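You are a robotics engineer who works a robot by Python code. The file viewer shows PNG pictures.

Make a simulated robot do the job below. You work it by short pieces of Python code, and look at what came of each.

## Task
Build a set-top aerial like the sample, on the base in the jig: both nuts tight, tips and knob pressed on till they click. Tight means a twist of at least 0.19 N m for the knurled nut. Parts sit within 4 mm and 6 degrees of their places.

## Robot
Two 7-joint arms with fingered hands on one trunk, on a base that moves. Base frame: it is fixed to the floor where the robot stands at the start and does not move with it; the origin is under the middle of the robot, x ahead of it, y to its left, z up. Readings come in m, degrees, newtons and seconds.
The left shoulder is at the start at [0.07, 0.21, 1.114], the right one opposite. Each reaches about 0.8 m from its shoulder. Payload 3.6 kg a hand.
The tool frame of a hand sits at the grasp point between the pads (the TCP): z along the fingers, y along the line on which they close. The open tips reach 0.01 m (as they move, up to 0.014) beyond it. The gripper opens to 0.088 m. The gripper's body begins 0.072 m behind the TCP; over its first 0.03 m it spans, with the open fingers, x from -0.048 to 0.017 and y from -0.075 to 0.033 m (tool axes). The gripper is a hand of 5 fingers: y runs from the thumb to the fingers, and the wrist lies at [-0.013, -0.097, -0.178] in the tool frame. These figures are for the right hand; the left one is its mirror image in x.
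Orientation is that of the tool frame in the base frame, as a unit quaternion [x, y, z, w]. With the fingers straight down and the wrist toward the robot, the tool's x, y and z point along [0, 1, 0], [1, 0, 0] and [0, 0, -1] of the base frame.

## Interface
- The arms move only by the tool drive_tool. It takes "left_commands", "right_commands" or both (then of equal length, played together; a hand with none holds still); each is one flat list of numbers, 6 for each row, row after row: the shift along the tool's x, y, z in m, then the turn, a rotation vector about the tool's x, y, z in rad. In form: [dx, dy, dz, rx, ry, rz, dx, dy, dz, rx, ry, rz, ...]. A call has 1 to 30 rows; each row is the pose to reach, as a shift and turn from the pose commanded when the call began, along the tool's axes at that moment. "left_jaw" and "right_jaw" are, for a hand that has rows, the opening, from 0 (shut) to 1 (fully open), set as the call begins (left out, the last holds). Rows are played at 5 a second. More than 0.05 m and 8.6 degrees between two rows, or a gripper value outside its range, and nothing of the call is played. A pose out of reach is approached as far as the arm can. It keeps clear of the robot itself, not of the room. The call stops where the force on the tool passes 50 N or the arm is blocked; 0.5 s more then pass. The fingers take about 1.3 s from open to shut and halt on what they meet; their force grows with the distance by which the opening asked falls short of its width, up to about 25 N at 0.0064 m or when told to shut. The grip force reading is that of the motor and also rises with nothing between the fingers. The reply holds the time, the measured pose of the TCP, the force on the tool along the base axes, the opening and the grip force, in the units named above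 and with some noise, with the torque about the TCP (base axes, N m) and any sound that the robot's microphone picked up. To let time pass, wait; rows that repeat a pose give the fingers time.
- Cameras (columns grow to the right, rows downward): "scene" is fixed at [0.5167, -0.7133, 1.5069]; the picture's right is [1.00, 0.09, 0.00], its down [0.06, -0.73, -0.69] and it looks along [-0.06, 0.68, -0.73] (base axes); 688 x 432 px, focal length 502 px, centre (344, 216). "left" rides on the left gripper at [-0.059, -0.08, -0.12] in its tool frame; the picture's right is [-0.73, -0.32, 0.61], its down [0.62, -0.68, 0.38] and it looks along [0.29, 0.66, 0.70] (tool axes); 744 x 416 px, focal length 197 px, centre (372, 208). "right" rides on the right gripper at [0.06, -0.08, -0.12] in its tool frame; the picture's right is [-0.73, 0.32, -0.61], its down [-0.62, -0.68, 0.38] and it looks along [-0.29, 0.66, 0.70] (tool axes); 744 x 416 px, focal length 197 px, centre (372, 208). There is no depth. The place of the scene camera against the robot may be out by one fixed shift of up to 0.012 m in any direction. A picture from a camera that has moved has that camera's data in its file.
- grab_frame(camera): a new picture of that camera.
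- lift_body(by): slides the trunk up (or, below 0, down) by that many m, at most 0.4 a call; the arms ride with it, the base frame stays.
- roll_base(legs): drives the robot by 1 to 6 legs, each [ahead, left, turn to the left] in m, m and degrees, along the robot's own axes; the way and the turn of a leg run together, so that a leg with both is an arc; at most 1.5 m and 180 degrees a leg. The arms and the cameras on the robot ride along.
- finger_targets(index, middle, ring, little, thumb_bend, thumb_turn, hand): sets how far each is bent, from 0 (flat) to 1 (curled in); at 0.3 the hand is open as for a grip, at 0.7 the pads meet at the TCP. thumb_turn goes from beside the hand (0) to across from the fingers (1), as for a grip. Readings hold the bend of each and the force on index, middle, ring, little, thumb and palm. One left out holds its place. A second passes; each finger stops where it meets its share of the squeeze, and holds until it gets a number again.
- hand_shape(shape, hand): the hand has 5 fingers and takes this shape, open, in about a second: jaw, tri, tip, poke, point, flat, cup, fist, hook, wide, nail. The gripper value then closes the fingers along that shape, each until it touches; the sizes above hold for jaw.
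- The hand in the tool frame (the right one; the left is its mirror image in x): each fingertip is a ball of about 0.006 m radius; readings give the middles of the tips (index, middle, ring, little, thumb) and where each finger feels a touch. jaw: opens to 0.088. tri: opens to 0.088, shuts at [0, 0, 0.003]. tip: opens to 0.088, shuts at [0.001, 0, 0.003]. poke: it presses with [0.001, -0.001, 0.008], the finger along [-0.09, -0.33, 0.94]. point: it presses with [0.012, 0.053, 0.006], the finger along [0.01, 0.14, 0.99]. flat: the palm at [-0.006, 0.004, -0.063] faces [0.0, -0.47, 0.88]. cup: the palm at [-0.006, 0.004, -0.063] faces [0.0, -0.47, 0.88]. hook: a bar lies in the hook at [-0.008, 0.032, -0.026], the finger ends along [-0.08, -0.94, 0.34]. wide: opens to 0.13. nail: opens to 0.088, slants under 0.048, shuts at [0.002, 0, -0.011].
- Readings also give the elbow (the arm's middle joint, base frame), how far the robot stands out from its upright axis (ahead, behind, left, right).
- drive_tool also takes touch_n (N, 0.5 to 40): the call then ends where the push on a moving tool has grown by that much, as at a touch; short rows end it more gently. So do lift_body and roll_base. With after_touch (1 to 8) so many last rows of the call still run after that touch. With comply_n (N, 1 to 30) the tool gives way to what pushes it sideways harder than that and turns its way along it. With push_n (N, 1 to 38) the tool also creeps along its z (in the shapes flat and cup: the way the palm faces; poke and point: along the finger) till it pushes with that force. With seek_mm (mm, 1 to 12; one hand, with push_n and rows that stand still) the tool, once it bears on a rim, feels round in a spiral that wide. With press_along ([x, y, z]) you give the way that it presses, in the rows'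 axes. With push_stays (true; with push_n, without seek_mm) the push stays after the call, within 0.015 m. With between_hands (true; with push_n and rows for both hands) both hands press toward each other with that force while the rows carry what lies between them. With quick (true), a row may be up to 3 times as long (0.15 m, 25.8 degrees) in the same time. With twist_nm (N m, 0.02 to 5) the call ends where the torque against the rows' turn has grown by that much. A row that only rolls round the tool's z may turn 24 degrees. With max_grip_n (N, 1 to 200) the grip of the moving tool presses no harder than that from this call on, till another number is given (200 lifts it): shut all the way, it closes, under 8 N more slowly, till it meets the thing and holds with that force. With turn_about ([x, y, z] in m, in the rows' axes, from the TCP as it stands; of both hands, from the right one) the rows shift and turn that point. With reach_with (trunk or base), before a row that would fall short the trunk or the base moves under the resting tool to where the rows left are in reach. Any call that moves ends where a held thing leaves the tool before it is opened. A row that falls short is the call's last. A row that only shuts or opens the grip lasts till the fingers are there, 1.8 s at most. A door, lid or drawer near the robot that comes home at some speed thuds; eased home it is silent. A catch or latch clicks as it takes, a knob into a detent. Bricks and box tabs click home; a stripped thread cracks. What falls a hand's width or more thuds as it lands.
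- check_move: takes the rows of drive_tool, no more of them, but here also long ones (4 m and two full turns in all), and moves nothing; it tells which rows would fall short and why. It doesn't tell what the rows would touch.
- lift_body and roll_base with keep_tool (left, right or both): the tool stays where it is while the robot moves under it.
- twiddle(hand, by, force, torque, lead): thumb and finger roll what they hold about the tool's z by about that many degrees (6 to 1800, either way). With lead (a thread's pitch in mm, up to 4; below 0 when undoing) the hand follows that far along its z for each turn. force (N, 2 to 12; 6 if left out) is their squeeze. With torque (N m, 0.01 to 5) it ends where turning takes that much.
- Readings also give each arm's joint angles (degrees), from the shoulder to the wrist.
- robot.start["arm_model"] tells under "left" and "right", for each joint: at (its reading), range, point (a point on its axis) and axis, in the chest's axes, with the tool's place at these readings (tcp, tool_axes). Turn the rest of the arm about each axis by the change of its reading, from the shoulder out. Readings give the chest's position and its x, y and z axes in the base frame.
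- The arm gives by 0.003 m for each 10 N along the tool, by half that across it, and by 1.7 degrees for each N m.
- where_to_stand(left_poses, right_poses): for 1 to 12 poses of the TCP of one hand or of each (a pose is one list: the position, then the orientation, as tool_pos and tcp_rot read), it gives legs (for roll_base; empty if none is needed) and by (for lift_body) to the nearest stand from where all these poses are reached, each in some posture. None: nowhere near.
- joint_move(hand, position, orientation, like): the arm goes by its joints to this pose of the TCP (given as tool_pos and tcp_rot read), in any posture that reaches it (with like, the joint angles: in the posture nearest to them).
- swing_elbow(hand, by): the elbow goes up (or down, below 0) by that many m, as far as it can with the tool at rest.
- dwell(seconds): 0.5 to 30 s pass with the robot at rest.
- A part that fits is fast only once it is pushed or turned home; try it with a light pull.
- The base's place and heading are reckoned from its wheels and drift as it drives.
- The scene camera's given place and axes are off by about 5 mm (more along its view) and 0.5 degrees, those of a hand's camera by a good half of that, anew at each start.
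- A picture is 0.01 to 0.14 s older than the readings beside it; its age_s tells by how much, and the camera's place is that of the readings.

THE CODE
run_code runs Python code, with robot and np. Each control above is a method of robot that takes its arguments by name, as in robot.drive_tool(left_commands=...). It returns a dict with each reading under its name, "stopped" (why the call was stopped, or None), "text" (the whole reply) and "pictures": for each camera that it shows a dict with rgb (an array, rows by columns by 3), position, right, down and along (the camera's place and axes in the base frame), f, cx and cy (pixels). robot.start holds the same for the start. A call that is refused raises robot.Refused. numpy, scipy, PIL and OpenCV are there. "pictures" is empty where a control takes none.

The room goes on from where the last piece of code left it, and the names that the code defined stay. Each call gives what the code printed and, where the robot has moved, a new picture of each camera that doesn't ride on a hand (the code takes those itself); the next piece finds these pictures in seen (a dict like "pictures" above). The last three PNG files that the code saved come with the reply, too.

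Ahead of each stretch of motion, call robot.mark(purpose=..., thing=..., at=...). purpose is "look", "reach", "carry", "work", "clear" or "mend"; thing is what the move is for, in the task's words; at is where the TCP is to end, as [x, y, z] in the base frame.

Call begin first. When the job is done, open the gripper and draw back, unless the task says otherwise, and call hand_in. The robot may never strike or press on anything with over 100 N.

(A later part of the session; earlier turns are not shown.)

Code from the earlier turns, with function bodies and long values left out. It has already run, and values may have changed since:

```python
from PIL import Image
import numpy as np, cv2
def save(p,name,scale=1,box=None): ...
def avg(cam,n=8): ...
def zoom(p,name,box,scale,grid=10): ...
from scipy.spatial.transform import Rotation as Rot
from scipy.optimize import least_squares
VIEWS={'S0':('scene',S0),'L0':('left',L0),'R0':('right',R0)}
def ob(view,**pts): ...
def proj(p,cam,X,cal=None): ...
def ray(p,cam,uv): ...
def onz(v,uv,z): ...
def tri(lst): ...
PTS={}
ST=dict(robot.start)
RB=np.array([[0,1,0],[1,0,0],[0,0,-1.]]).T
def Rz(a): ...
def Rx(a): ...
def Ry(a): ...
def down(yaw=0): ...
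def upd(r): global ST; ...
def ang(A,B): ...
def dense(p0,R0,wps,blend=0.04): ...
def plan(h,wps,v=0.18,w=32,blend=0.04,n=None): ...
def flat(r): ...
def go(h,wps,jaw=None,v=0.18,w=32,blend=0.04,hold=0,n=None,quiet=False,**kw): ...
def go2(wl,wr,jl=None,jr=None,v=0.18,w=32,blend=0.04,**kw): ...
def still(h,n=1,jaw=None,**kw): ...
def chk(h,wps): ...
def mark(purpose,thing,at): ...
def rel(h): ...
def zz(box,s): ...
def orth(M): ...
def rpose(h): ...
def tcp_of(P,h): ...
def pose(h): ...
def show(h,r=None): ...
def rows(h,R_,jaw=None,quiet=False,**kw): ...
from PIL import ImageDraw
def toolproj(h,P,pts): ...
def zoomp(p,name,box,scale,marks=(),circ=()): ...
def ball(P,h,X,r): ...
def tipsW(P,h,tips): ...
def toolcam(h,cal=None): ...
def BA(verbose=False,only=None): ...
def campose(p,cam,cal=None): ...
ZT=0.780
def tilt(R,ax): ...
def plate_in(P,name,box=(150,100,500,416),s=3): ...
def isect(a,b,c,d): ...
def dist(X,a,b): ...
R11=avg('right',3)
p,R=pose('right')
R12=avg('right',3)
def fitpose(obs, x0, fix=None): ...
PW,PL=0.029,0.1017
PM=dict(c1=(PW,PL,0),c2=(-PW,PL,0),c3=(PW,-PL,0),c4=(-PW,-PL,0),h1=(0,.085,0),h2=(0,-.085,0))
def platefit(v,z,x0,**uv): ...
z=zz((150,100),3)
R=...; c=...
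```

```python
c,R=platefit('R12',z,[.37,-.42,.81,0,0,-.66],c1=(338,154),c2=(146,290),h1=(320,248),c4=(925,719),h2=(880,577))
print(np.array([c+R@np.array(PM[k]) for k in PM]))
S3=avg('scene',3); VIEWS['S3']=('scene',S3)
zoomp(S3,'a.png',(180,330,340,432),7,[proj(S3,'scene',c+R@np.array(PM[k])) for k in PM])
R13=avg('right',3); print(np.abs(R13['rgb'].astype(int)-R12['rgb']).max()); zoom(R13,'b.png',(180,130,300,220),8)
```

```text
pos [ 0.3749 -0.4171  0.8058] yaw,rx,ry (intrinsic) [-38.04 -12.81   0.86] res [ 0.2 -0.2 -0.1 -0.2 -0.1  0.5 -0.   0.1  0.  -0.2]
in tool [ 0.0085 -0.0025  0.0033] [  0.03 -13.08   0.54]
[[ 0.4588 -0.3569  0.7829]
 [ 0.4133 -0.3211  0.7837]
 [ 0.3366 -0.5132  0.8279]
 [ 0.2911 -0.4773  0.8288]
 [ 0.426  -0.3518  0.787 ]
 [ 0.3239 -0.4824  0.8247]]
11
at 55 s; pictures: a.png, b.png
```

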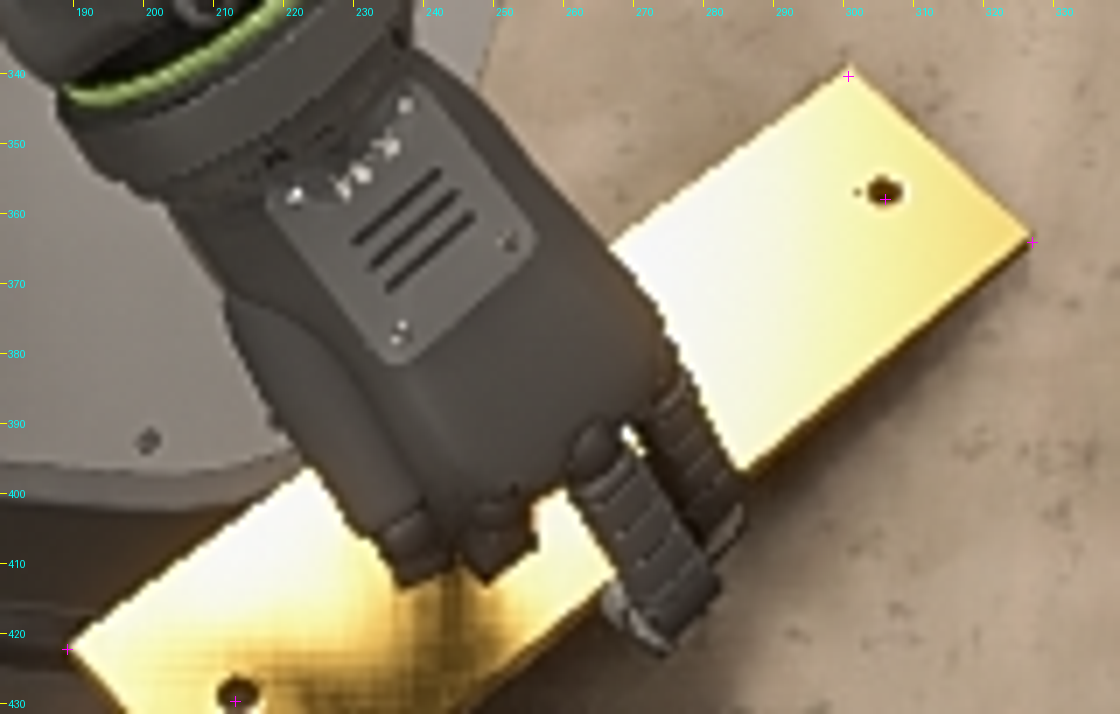

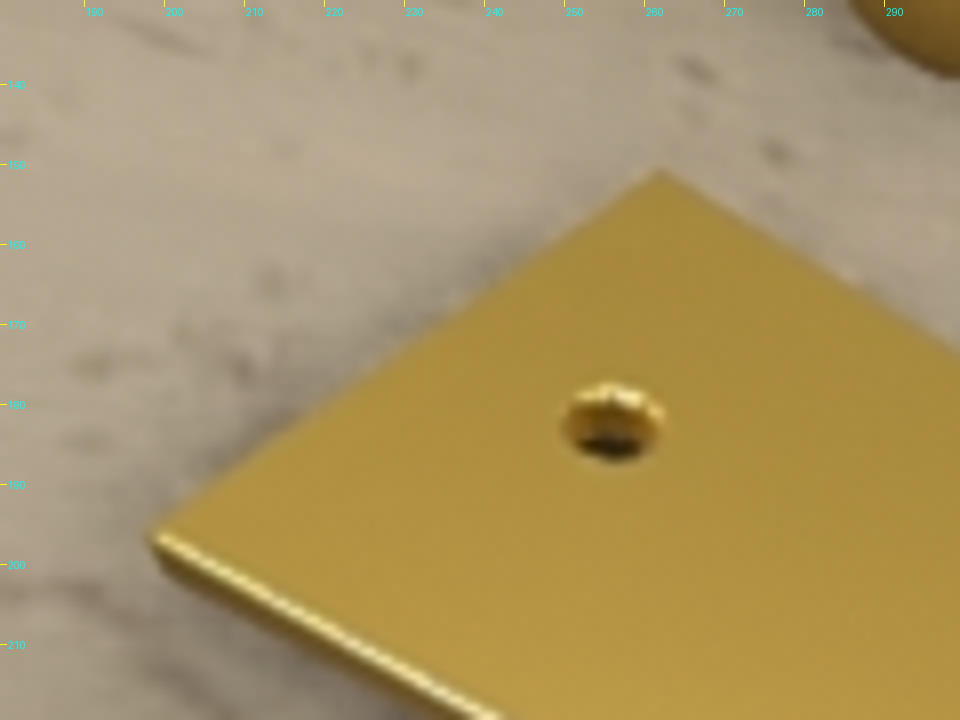

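```python
chk('right',[((0.3324,-0.4635,0.785),down(-50)),((0.339,-0.458,0.784),down(-50))])
mark('mend','brass plate',(0.3324,-0.4635,0.785))
go('right',[((0.3324,-0.4635,0.797),down(-50)),((0.3324,-0.4635,0.7847),down(-50))],v=0.05,blend=0.008,hold=1); print(ST['right_fingertips'])
R14=avg('right',3); VIEWS['R14']=('right',R14); plate_in(R14,'a.png')
```

```text
right every row is in reach
right fingertips at the last pose, as now bent (base frame): [[0.363, -0.475, 0.782], [0.351, -0.484, 0.783], [0.319, -0.466, 0.839], [0.311, -0.472, 0.843], [0.315, -0.428, 0.782]]
right t 57.8 p [ 0.3318 -0.4627  0.7848] rd-p [ 1.2 -0.5  2. ] yaw,rx,ry [-49.84   0.02  -0.22] F [-0.3, 0.2, -4.4] T [-0.05, -0.04, -0.02] open 0.0535 grip 14.9 [6.9, 7.2, 0.0, 0.0, 14.0, 0.0] q [-51.4, 62.1, 30.2, 130.7, 24.1, -74.7, 80.7]
  > right joints allow a turn about the tool's z of: [10.0, -240.0]
[[0.0074, 0.0288, 0.0044], [-0.0086, 0.028, 0.0033], [-0.0208, -0.0052, -0.0536], [-0.0306, -0.006, -0.0576], [0.0005, -0.038, 0.0031]]
at 58 s; pictures: scene, a.png
```

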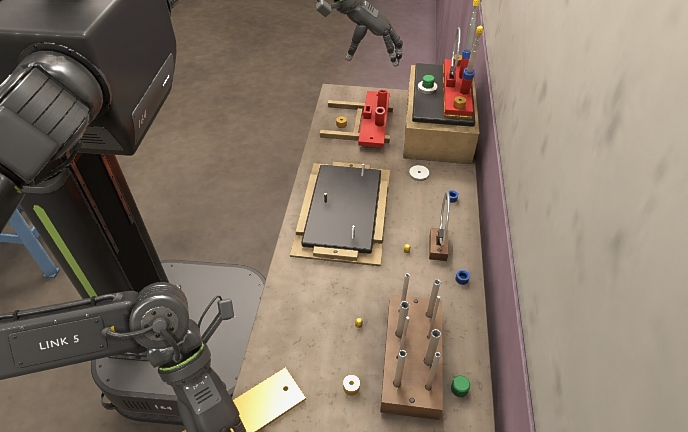

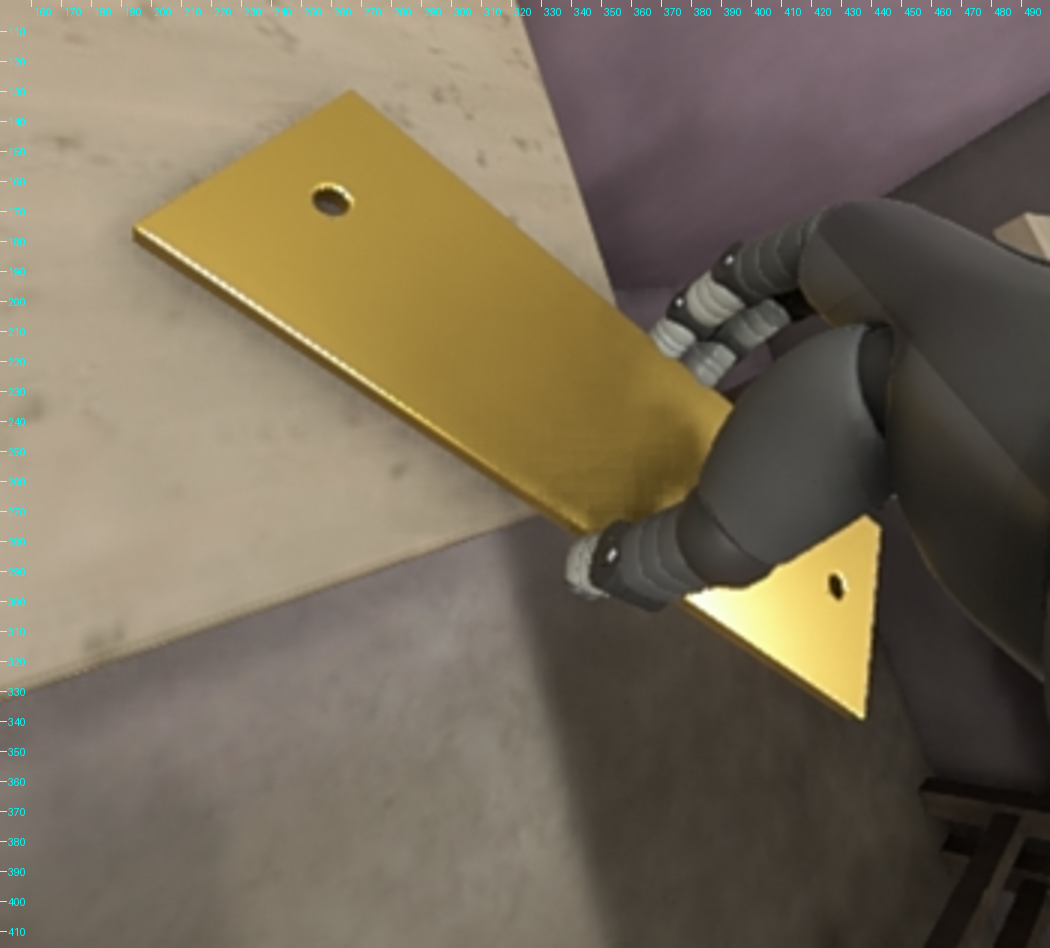

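```python
c,R=platefit('R14',z,[.34,-.46,.784,0,0,-.87],c1=(352,90),c2=(133,228),h1=(333,199),c3=(880,524),c4=(865,717),h2=(837,586))
e=[onz('R14',z(*uv),ZT) for uv in ((0,697),(535,516),(517,0),(616,300))]; print(np.array(e)); print(isect(*e))
u=R[:,1]
W=tipsW(R14,'right',np.array(ST['right_fingertips']))
for n,X in (('com',c),('index',W[0]+0.008*u),('mid',W[1]+.008*u),('thumb',W[4]+.008*u)): print(n,X,dist(X,e[0],e[1]),-dist(X,e[2],e[3]))
```

```text
pos [ 0.3359 -0.4559  0.7835] yaw,rx,ry (intrinsic) [-49.42  -0.01   0.29] res [ 0.1 -0.4  0.1 -0.4 -0.4  0.8 -0.1  0.6 -0.1 -0.2  0.4 -0.4]
in tool [ 0.0076 -0.0025  0.0013] [ 0.42 -0.19  0.42]
[[ 0.3264 -0.3463  0.78  ]
 [ 0.3228 -0.426   0.78  ]
 [ 0.4826 -0.475   0.78  ]
 [ 0.3716 -0.4704  0.78  ]]
[ 0.3209 -0.4682  0.78  ]
com [ 0.3359 -0.4559  0.7835] 0.014466875312715559 0.012903112264400367
index [ 0.3621 -0.4747  0.7805] 0.04142742316204366 -0.0047842936450790425
mid [ 0.3493 -0.4845  0.7815] 0.02913095946233215 -0.015018748142404312
thumb [ 0.3137 -0.4281  0.7816] -0.008987352997506746 0.03974543024383376
at 58 s; pictures: none, as the robot has not moved
```

```python
p,R=pose('right')
go('right',[(p+[0.0015,-0.0015,-0.0014],R)],n=2,hold=2)
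```

```text
right t 58.6 p [ 0.3321 -0.4644  0.7847] rd-p [1.1 0.4 0.8] yaw,rx,ry [-49.77  -0.05  -0.33] F [-1.1, -0.4, -1.8] T [-0.04, -0.08, -0.03] open 0.0532 grip 15.6 [7.0, 6.7, 0.0, 0.1, 14.4, 0.1] q [-51.2, 62.2, 30.1, 130.3, 24.2, -74.5, 80.6]
  > right joints allow a turn about the tool's z of: [10.0, -230.0]
at 59 s; pictures: scene
```

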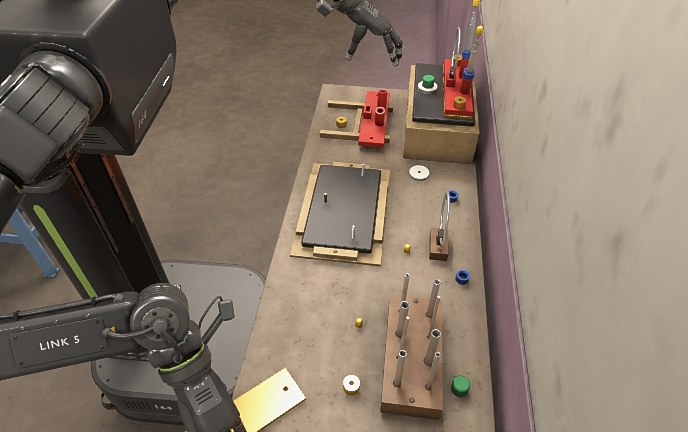

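```python
rows('right',[[0,0,0.0006,0,0,0]],quiet=True)
still('right',2,jaw=0.066/0.088,max_grip_n=200)
p,R=pose('right'); mark('reach','brass plate',p+R@[0.0076,-0.002,0])
rows('right',[[0.004,-0.001,0,0,0,0],[0.0076,-0.002,0,0,0,0]])
R15=avg('right',3); VIEWS['R15']=('right',R15); plate_in(R15,'a.png')
```

```text
right t 60.9 p [ 0.3329 -0.4656  0.7839] rd-p [-0.2  0.8  0.2] yaw,rx,ry [-49.72  -0.03  -0.12] F [0.5, 0.5, 0.8] T [-0.02, 0.01, 0.01] open 0.0669 grip 0.1 [0.0, 0.1, 0.1, 0.0, 0.0, 0.0] q [-51.0, 62.4, 29.7, 129.9, 24.2, -74.3, 80.7]
  > right joints allow a turn about the tool's z of: [10.0, -230.0]
right t 61.8 p [ 0.3386 -0.4587  0.7823] rd-p [-1.2  1.3  2.9] yaw,rx,ry [-49.84  -0.    -0.14] F [-0.7, 0.3, -0.2] T [0.02, 0.01, 0.03] open 0.0669 grip 0.1 [0.0, 0.0, 0.0, 0.1, 0.0, 0.0] q [-49.1, 63.9, 27.2, 130.1, 23.9, -75.4, 82.5]
  > right joints allow a turn about the tool's z of: [10.0, -240.0]
at 62 s; pictures: scene, a.png
```

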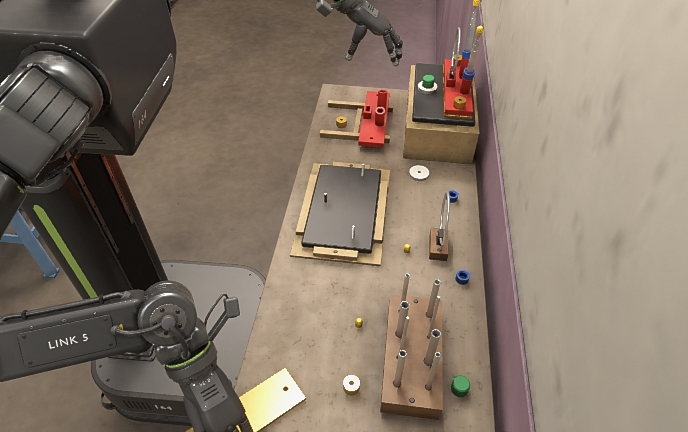

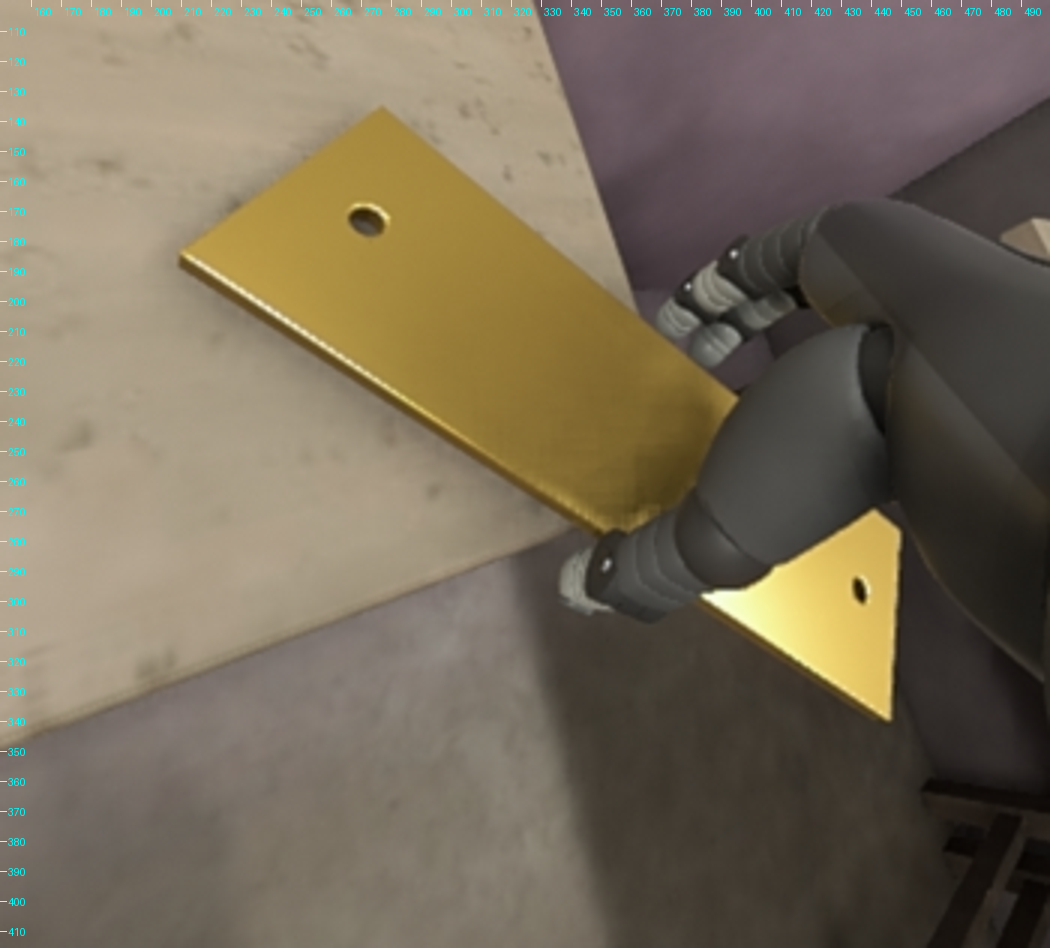

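```python
c,R=platefit('R15',z,[.34,-.46,.784,0,0,-.87],c1=(384,105),c2=(178,255),h1=(370,219),c3=(902,532),c4=(892,719),h2=(862,590))
p,Q=tcp_of(R15,'right'); s_=(Q.T@(c-p))[0]
if abs(s_)<0.001:
    still('right',5,jaw=0,max_grip_n=20); print(ST['right_fingertips'])
    p,R=pose('right')
    mark('carry','brass plate',(0.38,-0.40,0.82))
    go('right',[(p+[0.001,0.001,0.014],R),((0.38,-0.40,0.82),down(-35))],v=0.06,blend=0.006); print(ST['right_fingertips'])
    R16=avg('right',3); VIEWS['R16']=('right',R16); plate_in(R16,'a.png')
```

```text
pos [ 0.3368 -0.458   0.7841] yaw,rx,ry (intrinsic) [-48.43   0.38  -0.25] res [-0.2 -0.4  0.4 -0.2 -0.4  0.6 -0.3 -0.6 -0.2  0.4  0.4  0.2]
in tool [-0.0009 -0.0016 -0.0017] [ 1.41  0.28 -0.15]
right t 63.8 p [ 0.3385 -0.4586  0.7822] rd-p [-1.1  1.3  2.8] yaw,rx,ry [-49.8    0.09  -0.12] F [0.0, -0.1, -0.5] T [0.02, 0.01, 0.01] open 0.0502 grip 20.0 [9.5, 10.1, 0.1, 0.0, 19.7, 0.0] q [-49.1, 63.9, 27.2, 130.1, 24.0, -75.3, 82.5]
  > right joints allow a turn about the tool's z of: [10.0, -240.0]
[[0.0071, 0.0299, 0.0028], [-0.0071, 0.0312, 0.0026], [-0.0214, -0.0061, -0.0509], [-0.0296, -0.0071, -0.0556], [0.0007, -0.0339, 0.003]]
right t 66.4 p [ 0.3797 -0.4003  0.8195] rd-p [0.  0.4 0.9] yaw,rx,ry [-34.98   0.1    0.23] F [0.1, 0.2, -5.9] T [0.02, -0.02, -0.01] open 0.0501 grip 20.0 [9.5, 10.0, 0.1, 0.0, 19.5, 0.1] q [-41.7, 77.0, 21.3, 134.1, 31.1, -74.0, 81.8]
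  > right joints allow a turn about the tool's z of: [10.0, -230.0]
[[0.0071, 0.0299, 0.0028], [-0.0071, 0.0312, 0.0026], [-0.0215, -0.0033, -0.0554], [-0.0307, -0.0053, -0.059], [0.0007, -0.0339, 0.003]]
at 66 s; pictures: scene, a.png
```

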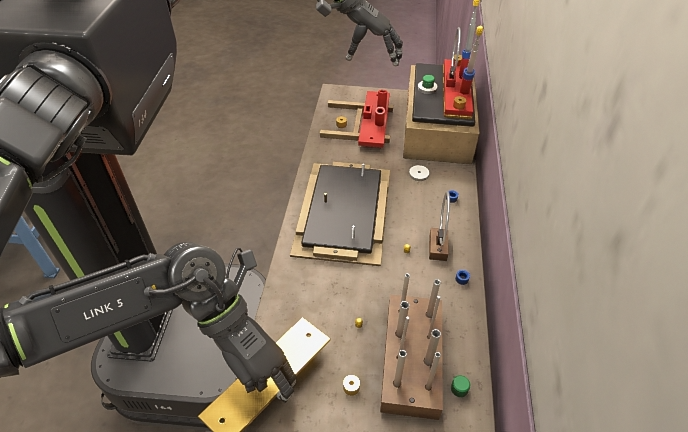

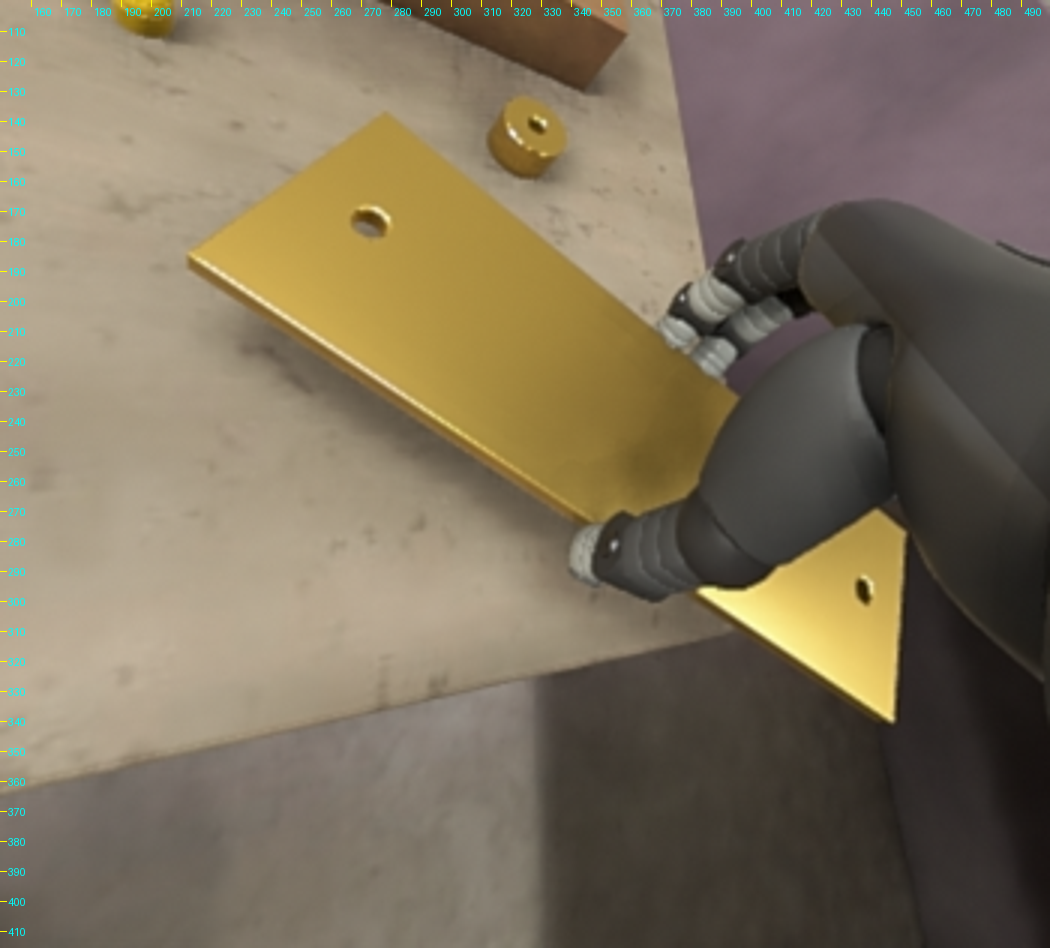

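```python
c,R=platefit('R16',z,[.38,-.40,.82,0,0,-.6],c1=(388,112),c2=(187,256),h1=(372,221),c3=(908,534),c4=(894,721),h2=(865,590))
p,Q=tcp_of(R16,'right'); Tp,Rp=Q.T@(c-p),Q.T@R
mid=(PTS['studF']+PTS['studN'])/2
Rt=Rz(-2.3)@Rp.T; pt=np.array([mid[0],mid[1],0.842])-Rt@Tp; print(pt)
mark('carry','brass plate onto the studs',pt)
go('right',[((0.43,-0.27,0.865),down(-15)),((pt[0],pt[1]-0.02,0.865),Rt),(pt,Rt)],v=0.12,w=25)
R17=avg('right',4); VIEWS['R17']=('right',R17); plate_in(R17,'a.png'); L2=avg('left',4); VIEWS['L2']=('left',L2); zoom(L2,'b.png',(520,0,744,230),5)
S4=avg('scene',4); VIEWS['S4']=('scene',S4); zoom(S4,'c.png',(290,120,410,260),8)
```

```text
pos [ 0.3789 -0.4006  0.8197] yaw,rx,ry (intrinsic) [-34.62  -1.63  -0.83] res [-0.2 -0.4  0.5 -0.3 -0.4  0.7 -0.3 -0.9 -0.1  0.4  0.3  0.4]
in tool [-0.0007 -0.0005 -0.0002] [ 0.36 -1.58 -1.07]
[ 0.4831 -0.0283  0.8418]
right t 72.2 p [ 0.4831 -0.0272  0.8415] rd-p [1.5 0.4 0. ] yaw,rx,ry [-2.71  1.04  0.82] F [-0.3, -0.5, -5.1] T [0.03, -0.02, 0.03] open 0.05 grip 19.2 [9.6, 9.5, 0.0, 0.0, 19.1, 0.0] q [98.9, 22.3, -117.6, 115.0, 48.6, -71.3, 109.5]
  > right joints allow a turn about the tool's z of: [100.0, -60.0]
at 72 s; pictures: scene, a.png, b.png, c.png
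```

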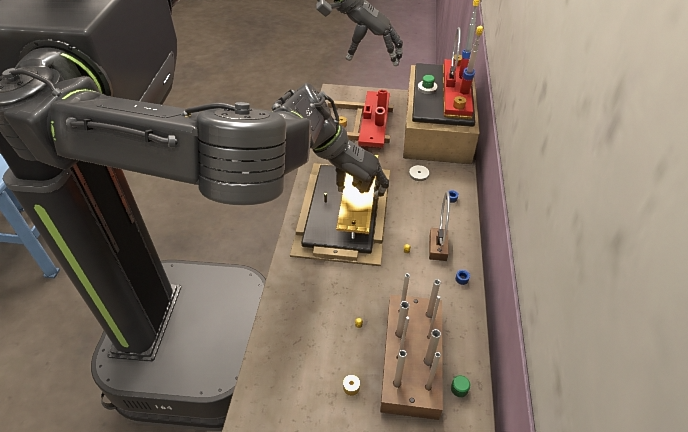

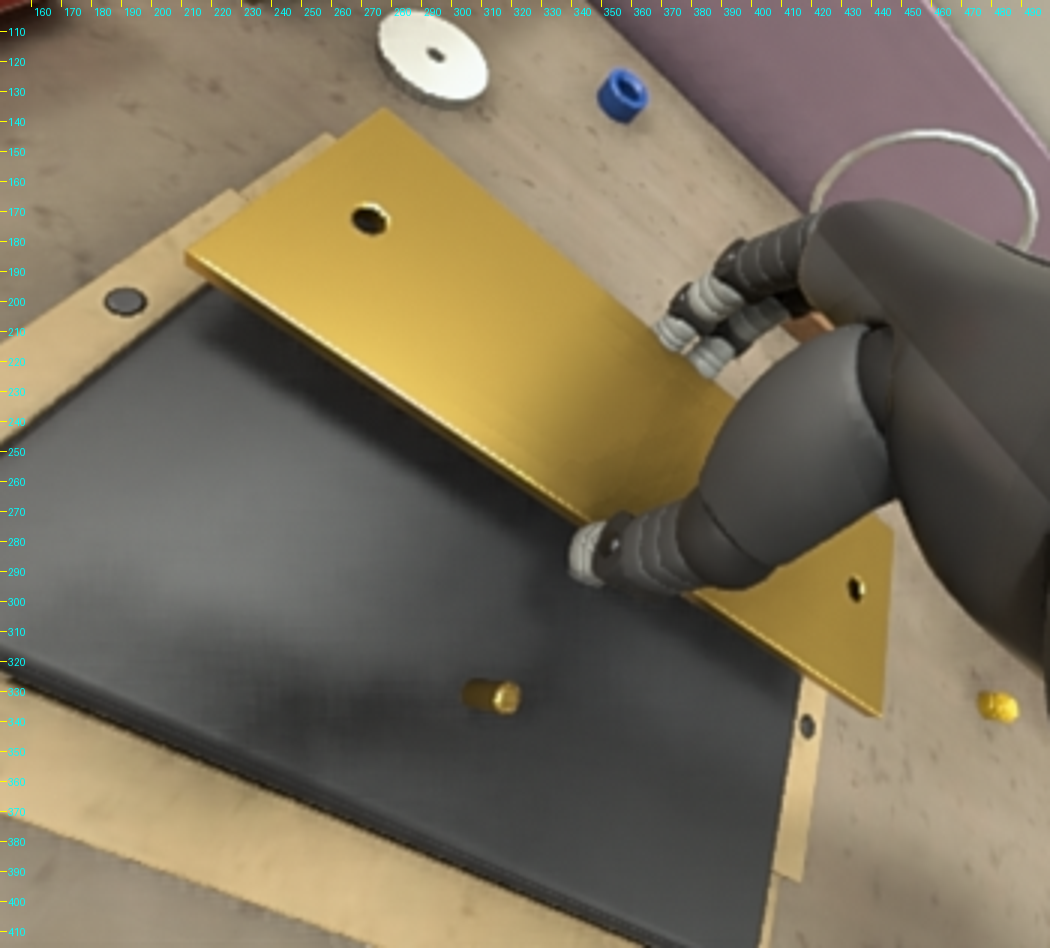

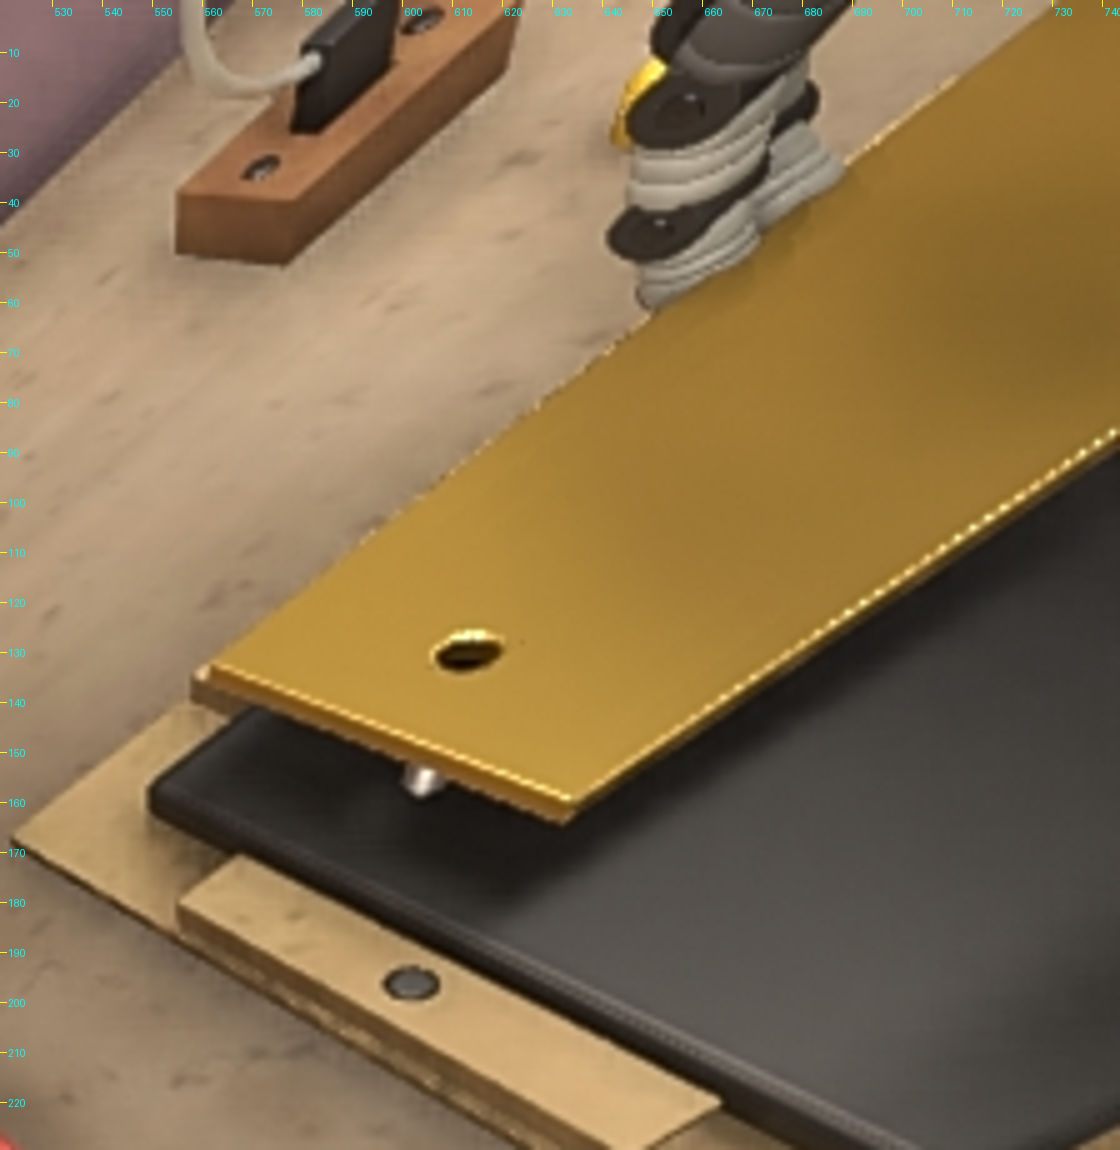

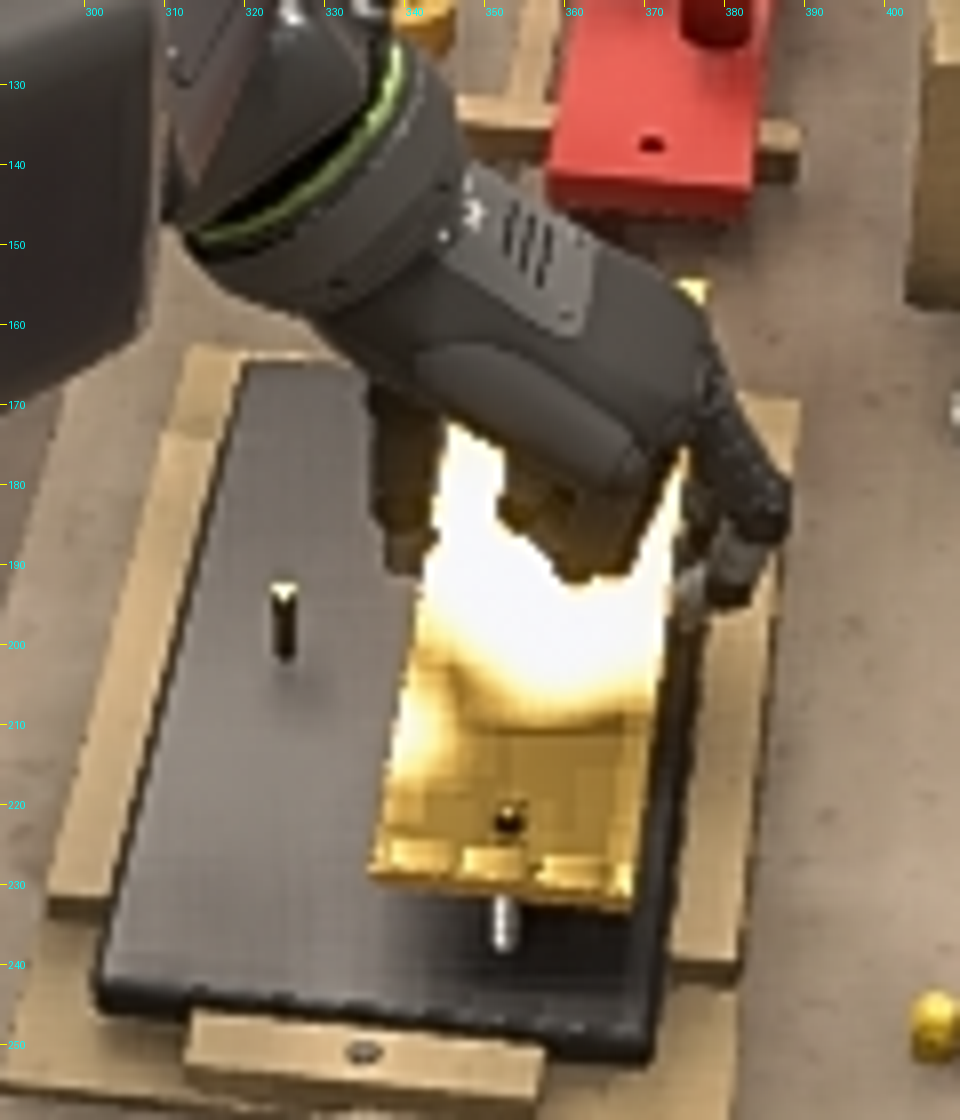

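```python
z=zz((150,100),3)
ob('R17',scrF=z(125,301),scrN=z(807,726),spin=z(507,698),dial=z(436,55),col1=z(627,90),bFR=z(327,132))
z2=zz((520,0),5)
ob('L2',scrF=z2(412,983),bFR=z2(10,836),lscr2=z2(262,168),lscr=z2(421,20))
ob('L1',lscr2=(1143/2,69/2))
BA()
def circle3(C,r,ax=(0,0,1),n=40):
    ax=np.array(ax,float); ax/=np.linalg.norm(ax); a=np.cross(ax,[1,0,0]); a/=np.linalg.norm(a); b=np.cross(ax,a)
    t=np.linspace(0,2*np.pi,n)[:,None]; return np.array(C)+r*(np.cos(t)*a+np.sin(t)*b)
def cyl(v,A,B,r):
    cam,P=VIEWS[v]; A=np.array(A,float);B=np.array(B,float); ax=(B-A)/np.linalg.norm(B-A); o,_=campose(P,cam)
    s=np.cross(ax,A-o); s/=np.linalg.norm(s)
    return [proj(P,cam,circle3(A,r,ax)),proj(P,cam,circle3(B,r,ax)),proj(P,cam,np.array([A+r*s,B+r*s])),proj(P,cam,np.array([A-r*s,B-r*s]))]
def tile(items,name,half=22,s=9,cols=4):
    # items: (view, centre uv, curves)
    ims=[]
    for v,c,cur in items:
        P=VIEWS[v][1]; b=(int(c[0])-half,int(c[1])-half,int(c[0])+half,int(c[1])+half)
        zoomp(P,'_t.png',b,s,(),cur); im=Image.open('_t.png').copy(); ImageDraw.Draw(im).text((20,20),f'{v} {b[:2]}',fill=(255,255,0)); ims.append(im)
    w=ims[0].width; cols=min(cols,len(ims)); out=Image.new('RGB',(w*cols,w*((len(ims)+cols-1)//cols)))
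    for i,im in enumerate(ims): out.paste(im,(w*(i%cols),w*(i//cols)))
    import os; os.remove('_t.png'); out.save(name)
def vp(v,X): return proj(VIEWS[v][1],VIEWS[v][0],X)
for k in ('studF','studFb','studN','studNb','spin','spinb'): print(k,PTS[k])
sF=np.r_[(PTS['studF']+PTS['studFb'])[:2]/2,0.83]; sN=np.r_[(PTS['studN']+PTS['studNb'])[:2]/2,0.83]
it=[]
for X,vs in ((sF,('S0','L0','R0','L1')),(sN,('S0','L0','R0','R1'))):
    for v in vs: it.append((v,vp(v,X-[0,0,.015]),cyl(v,X,X-[0,0,.03],0.003)))
tile(it,'a.png',half=24,s=8)
```

```text
{'scene': array([-0.001 ,  0.0052,  0.0089, -0.0025, -0.0014, -0.0023]), 'left': array([ 0.0016,  0.0017,  0.0059, -0.0007, -0.0003,  0.0023]), 'right': array([-0.0011,  0.0007, -0.0025,  0.0016,  0.0007, -0.0002])} 45.46012329524967
studF [0.4859 0.056  0.8309]
studFb [0.4856 0.0564 0.7998]
studN [ 0.4792 -0.1131  0.8297]
studNb [ 0.4784 -0.1143  0.8004]
spin [ 0.4188 -0.0261  0.8222]
spinb [ 0.4188 -0.0262  0.8002]
at 72 s; pictures: a.png
```

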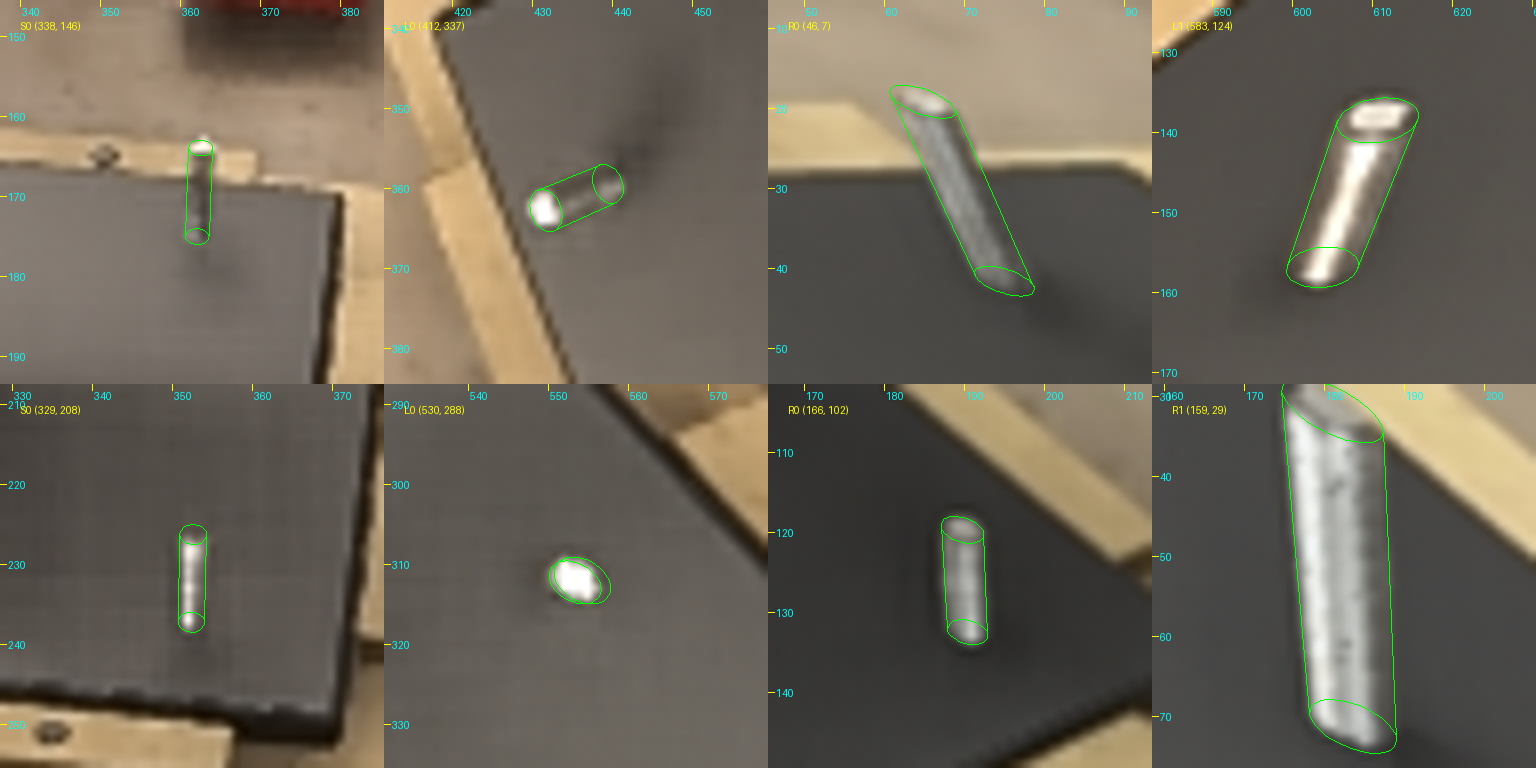

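```python
z=zz((150,100),3); z2=zz((520,0),5); z3=zz((290,120),8)
obs=[('R17',PM[k],z(*u)) for k,u in dict(c1=(385,107),c2=(184,255),h1=(371,219),c3=(894,531),c4=(880,716),h2=(857,589)).items()]
obs+=[('L2',PM[k],z2(*u)) for k,u in dict(c1=(207,665),c2=(573,800),h1=(468,650)).items()]
obs+=[('S4',PM[k],z3(*u)) for k,u in dict(h2=(509,818),c1=(707,282)).items()]
c,R=fitpose(obs,[.483,-.028,.842,0,0,-.04])
h1,h2=c+R@PM['h1'],c+R@PM['h2']; print(h1,h2,(h1-sF)*1000,(h2-sN)*1000)
tile([('R17',vp('R17',h1),[vp('R17',circle3(h1,0.0035))]),('R17',vp('R17',h2),[vp('R17',circle3(h2,0.0035))]),('L2',vp('L2',h1),[vp('L2',circle3(h1,0.0035))]),('S4',vp('S4',h2),[vp('S4',circle3(h2,0.0035))])],'a.png',half=14,s=14)
```

```text
pos [ 0.4829 -0.0274  0.8402] yaw,rx,ry (intrinsic) [-2.02  0.85  0.01] res [ 0.1 -0.   0.5 -1.  -0.7  0.5  0.5 -0.4  0.3  0.3 -0.6 -0.2  0.4 -0.9  0.4  0.6 -0.2  0.8  0.3  0.7  0.1  0.2]
[0.4859 0.0575 0.8414] [ 0.4799 -0.1124  0.8389] [ 0.0971  1.3514 11.4131] [1.0839 1.3627 8.894 ]
at 72 s; pictures: a.png
```

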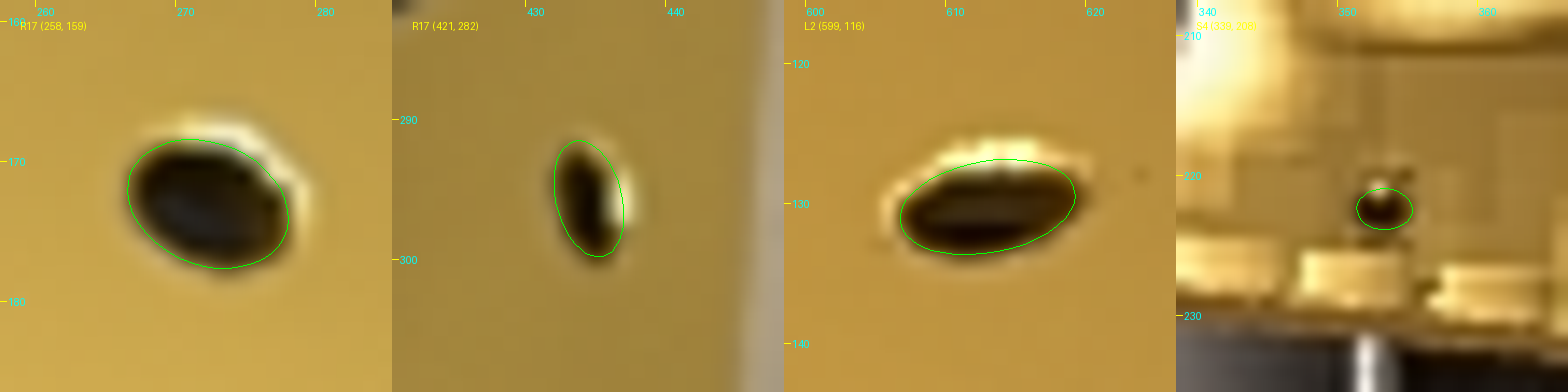

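```python
def rel(h,steps,**kw):
    # steps: list of (world shift from now, world rotation or None[, pivot]); one row each
    p,R=pose(h); out=[]
    for s in steps:
        d=np.array(s[0],float); Q=np.eye(3) if len(s)<2 or s[1] is None else s[1]
        if len(s)>2: d=d+(Q@(p-s[2])-(p-s[2]))
        out.append(np.r_[R.T@d,Rot.from_matrix(R.T@Q@R).as_rotvec()])
    return rows(h,out,**kw)
mark('carry','brass plate onto the studs',(0.4825,-0.0286,0.808))
Q=Rz(-0.33)@Rx(-0.85)
rel('right',[((-0.0006,-0.00135,-0.002),Q)]+[((-0.0006,-0.00135,-d),Q) for d in (0.003,0.005,0.007,0.009,0.011,0.013)],touch_n=4)
R18=avg('right',3); VIEWS['R18']=('right',R18); plate_in(R18,'a.png'); L3=avg('left',3); VIEWS['L3']=('left',L3); zoom(L3,'b.png',(540,90,680,200),6)
```

```text
right t 74.1 p [ 0.4828 -0.0282  0.8286] rd-p [ 1.3 -0.1  1. ] yaw,rx,ry [-3.21  0.57  0.71] F [0.5, 0.6, -5.3] T [0.03, 0.01, 0.02] open 0.05 grip 20.0 [9.6, 9.5, 0.1, 0.0, 19.2, 0.0] q [97.2, 21.6, -118.3, 113.9, 47.0, -71.6, 110.2]
  > right joints allow a turn about the tool's z of: [100.0, -60.0]
at 74 s; pictures: scene, a.png, b.png
```

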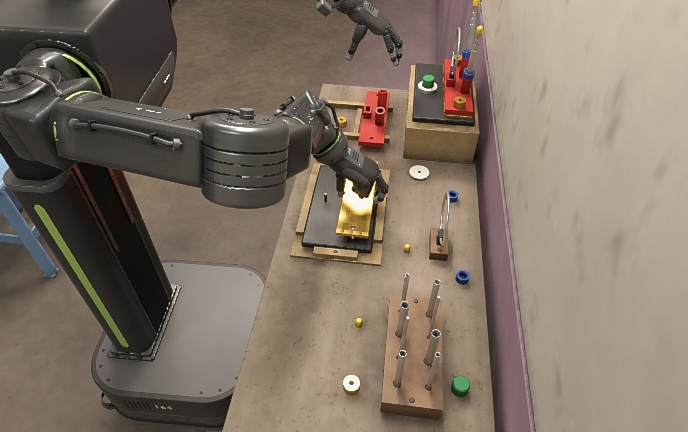

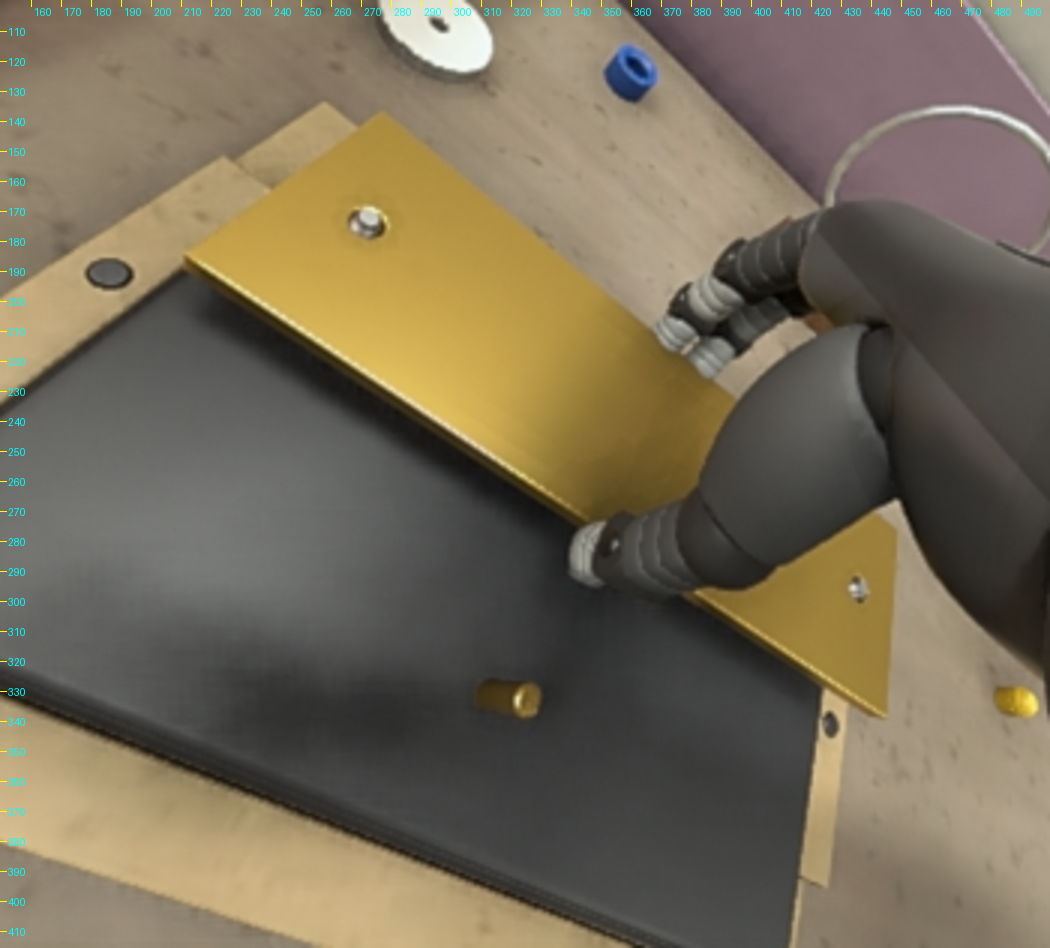

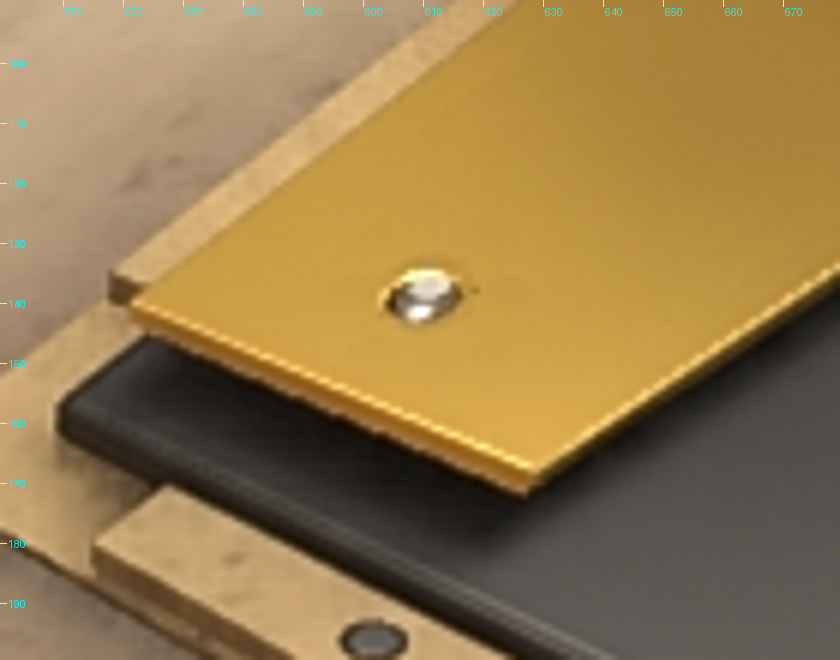

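```python
rel('right',[((0,0,-d),) for d in (0.004,0.008,0.012,0.015,0.017,0.019)],touch_n=4)
mark('clear','brass plate',(0.483,-0.028,0.86))
still('right',2,jaw=0.067/0.088,max_grip_n=200)
R19=avg('right',3); VIEWS['R19']=('right',R19); plate_in(R19,'a.png')
```

```text
right t 76.1 p [ 0.4829 -0.0278  0.8108] rd-p [1.3 0.1 2.1] yaw,rx,ry [-3.13  0.46  0.71] F [0.3, 0.0, -4.0] T [-0.02, -0.04, 0.0] open 0.05 grip 19.9 [9.6, 11.3, 0.1, 0.0, 19.1, 0.1] q [94.9, 21.0, -119.0, 112.7, 44.5, -71.2, 111.0]
STOPPED stopped in row 6 (right hand): the force on the tool changed by as much as was asked; the commanded pose now lies on the row's line, as far along as the tool got
  > right joints allow a turn about the tool's z of: [100.0, -60.0]
  > stopped in row 6 (right hand): the force on the tool changed by as much as was asked; the commanded pose now lies on the row's line, as far along as the tool got
right t 78.0 p [ 0.4836 -0.0276  0.8117] rd-p [ 0.6 -0.3  1.5] yaw,rx,ry [-3.23  0.5   0.76] F [0.9, -0.2, -0.3] T [0.01, 0.02, 0.01] open 0.0678 grip 0.1 [0.0, 0.1, 0.1, 0.1, 0.0, 0.1] q [94.9, 21.1, -119.0, 112.6, 44.8, -71.1, 110.9]
  > right joints allow a turn about the tool's z of: [100.0, -60.0]
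at 78 s; pictures: scene, a.png
```

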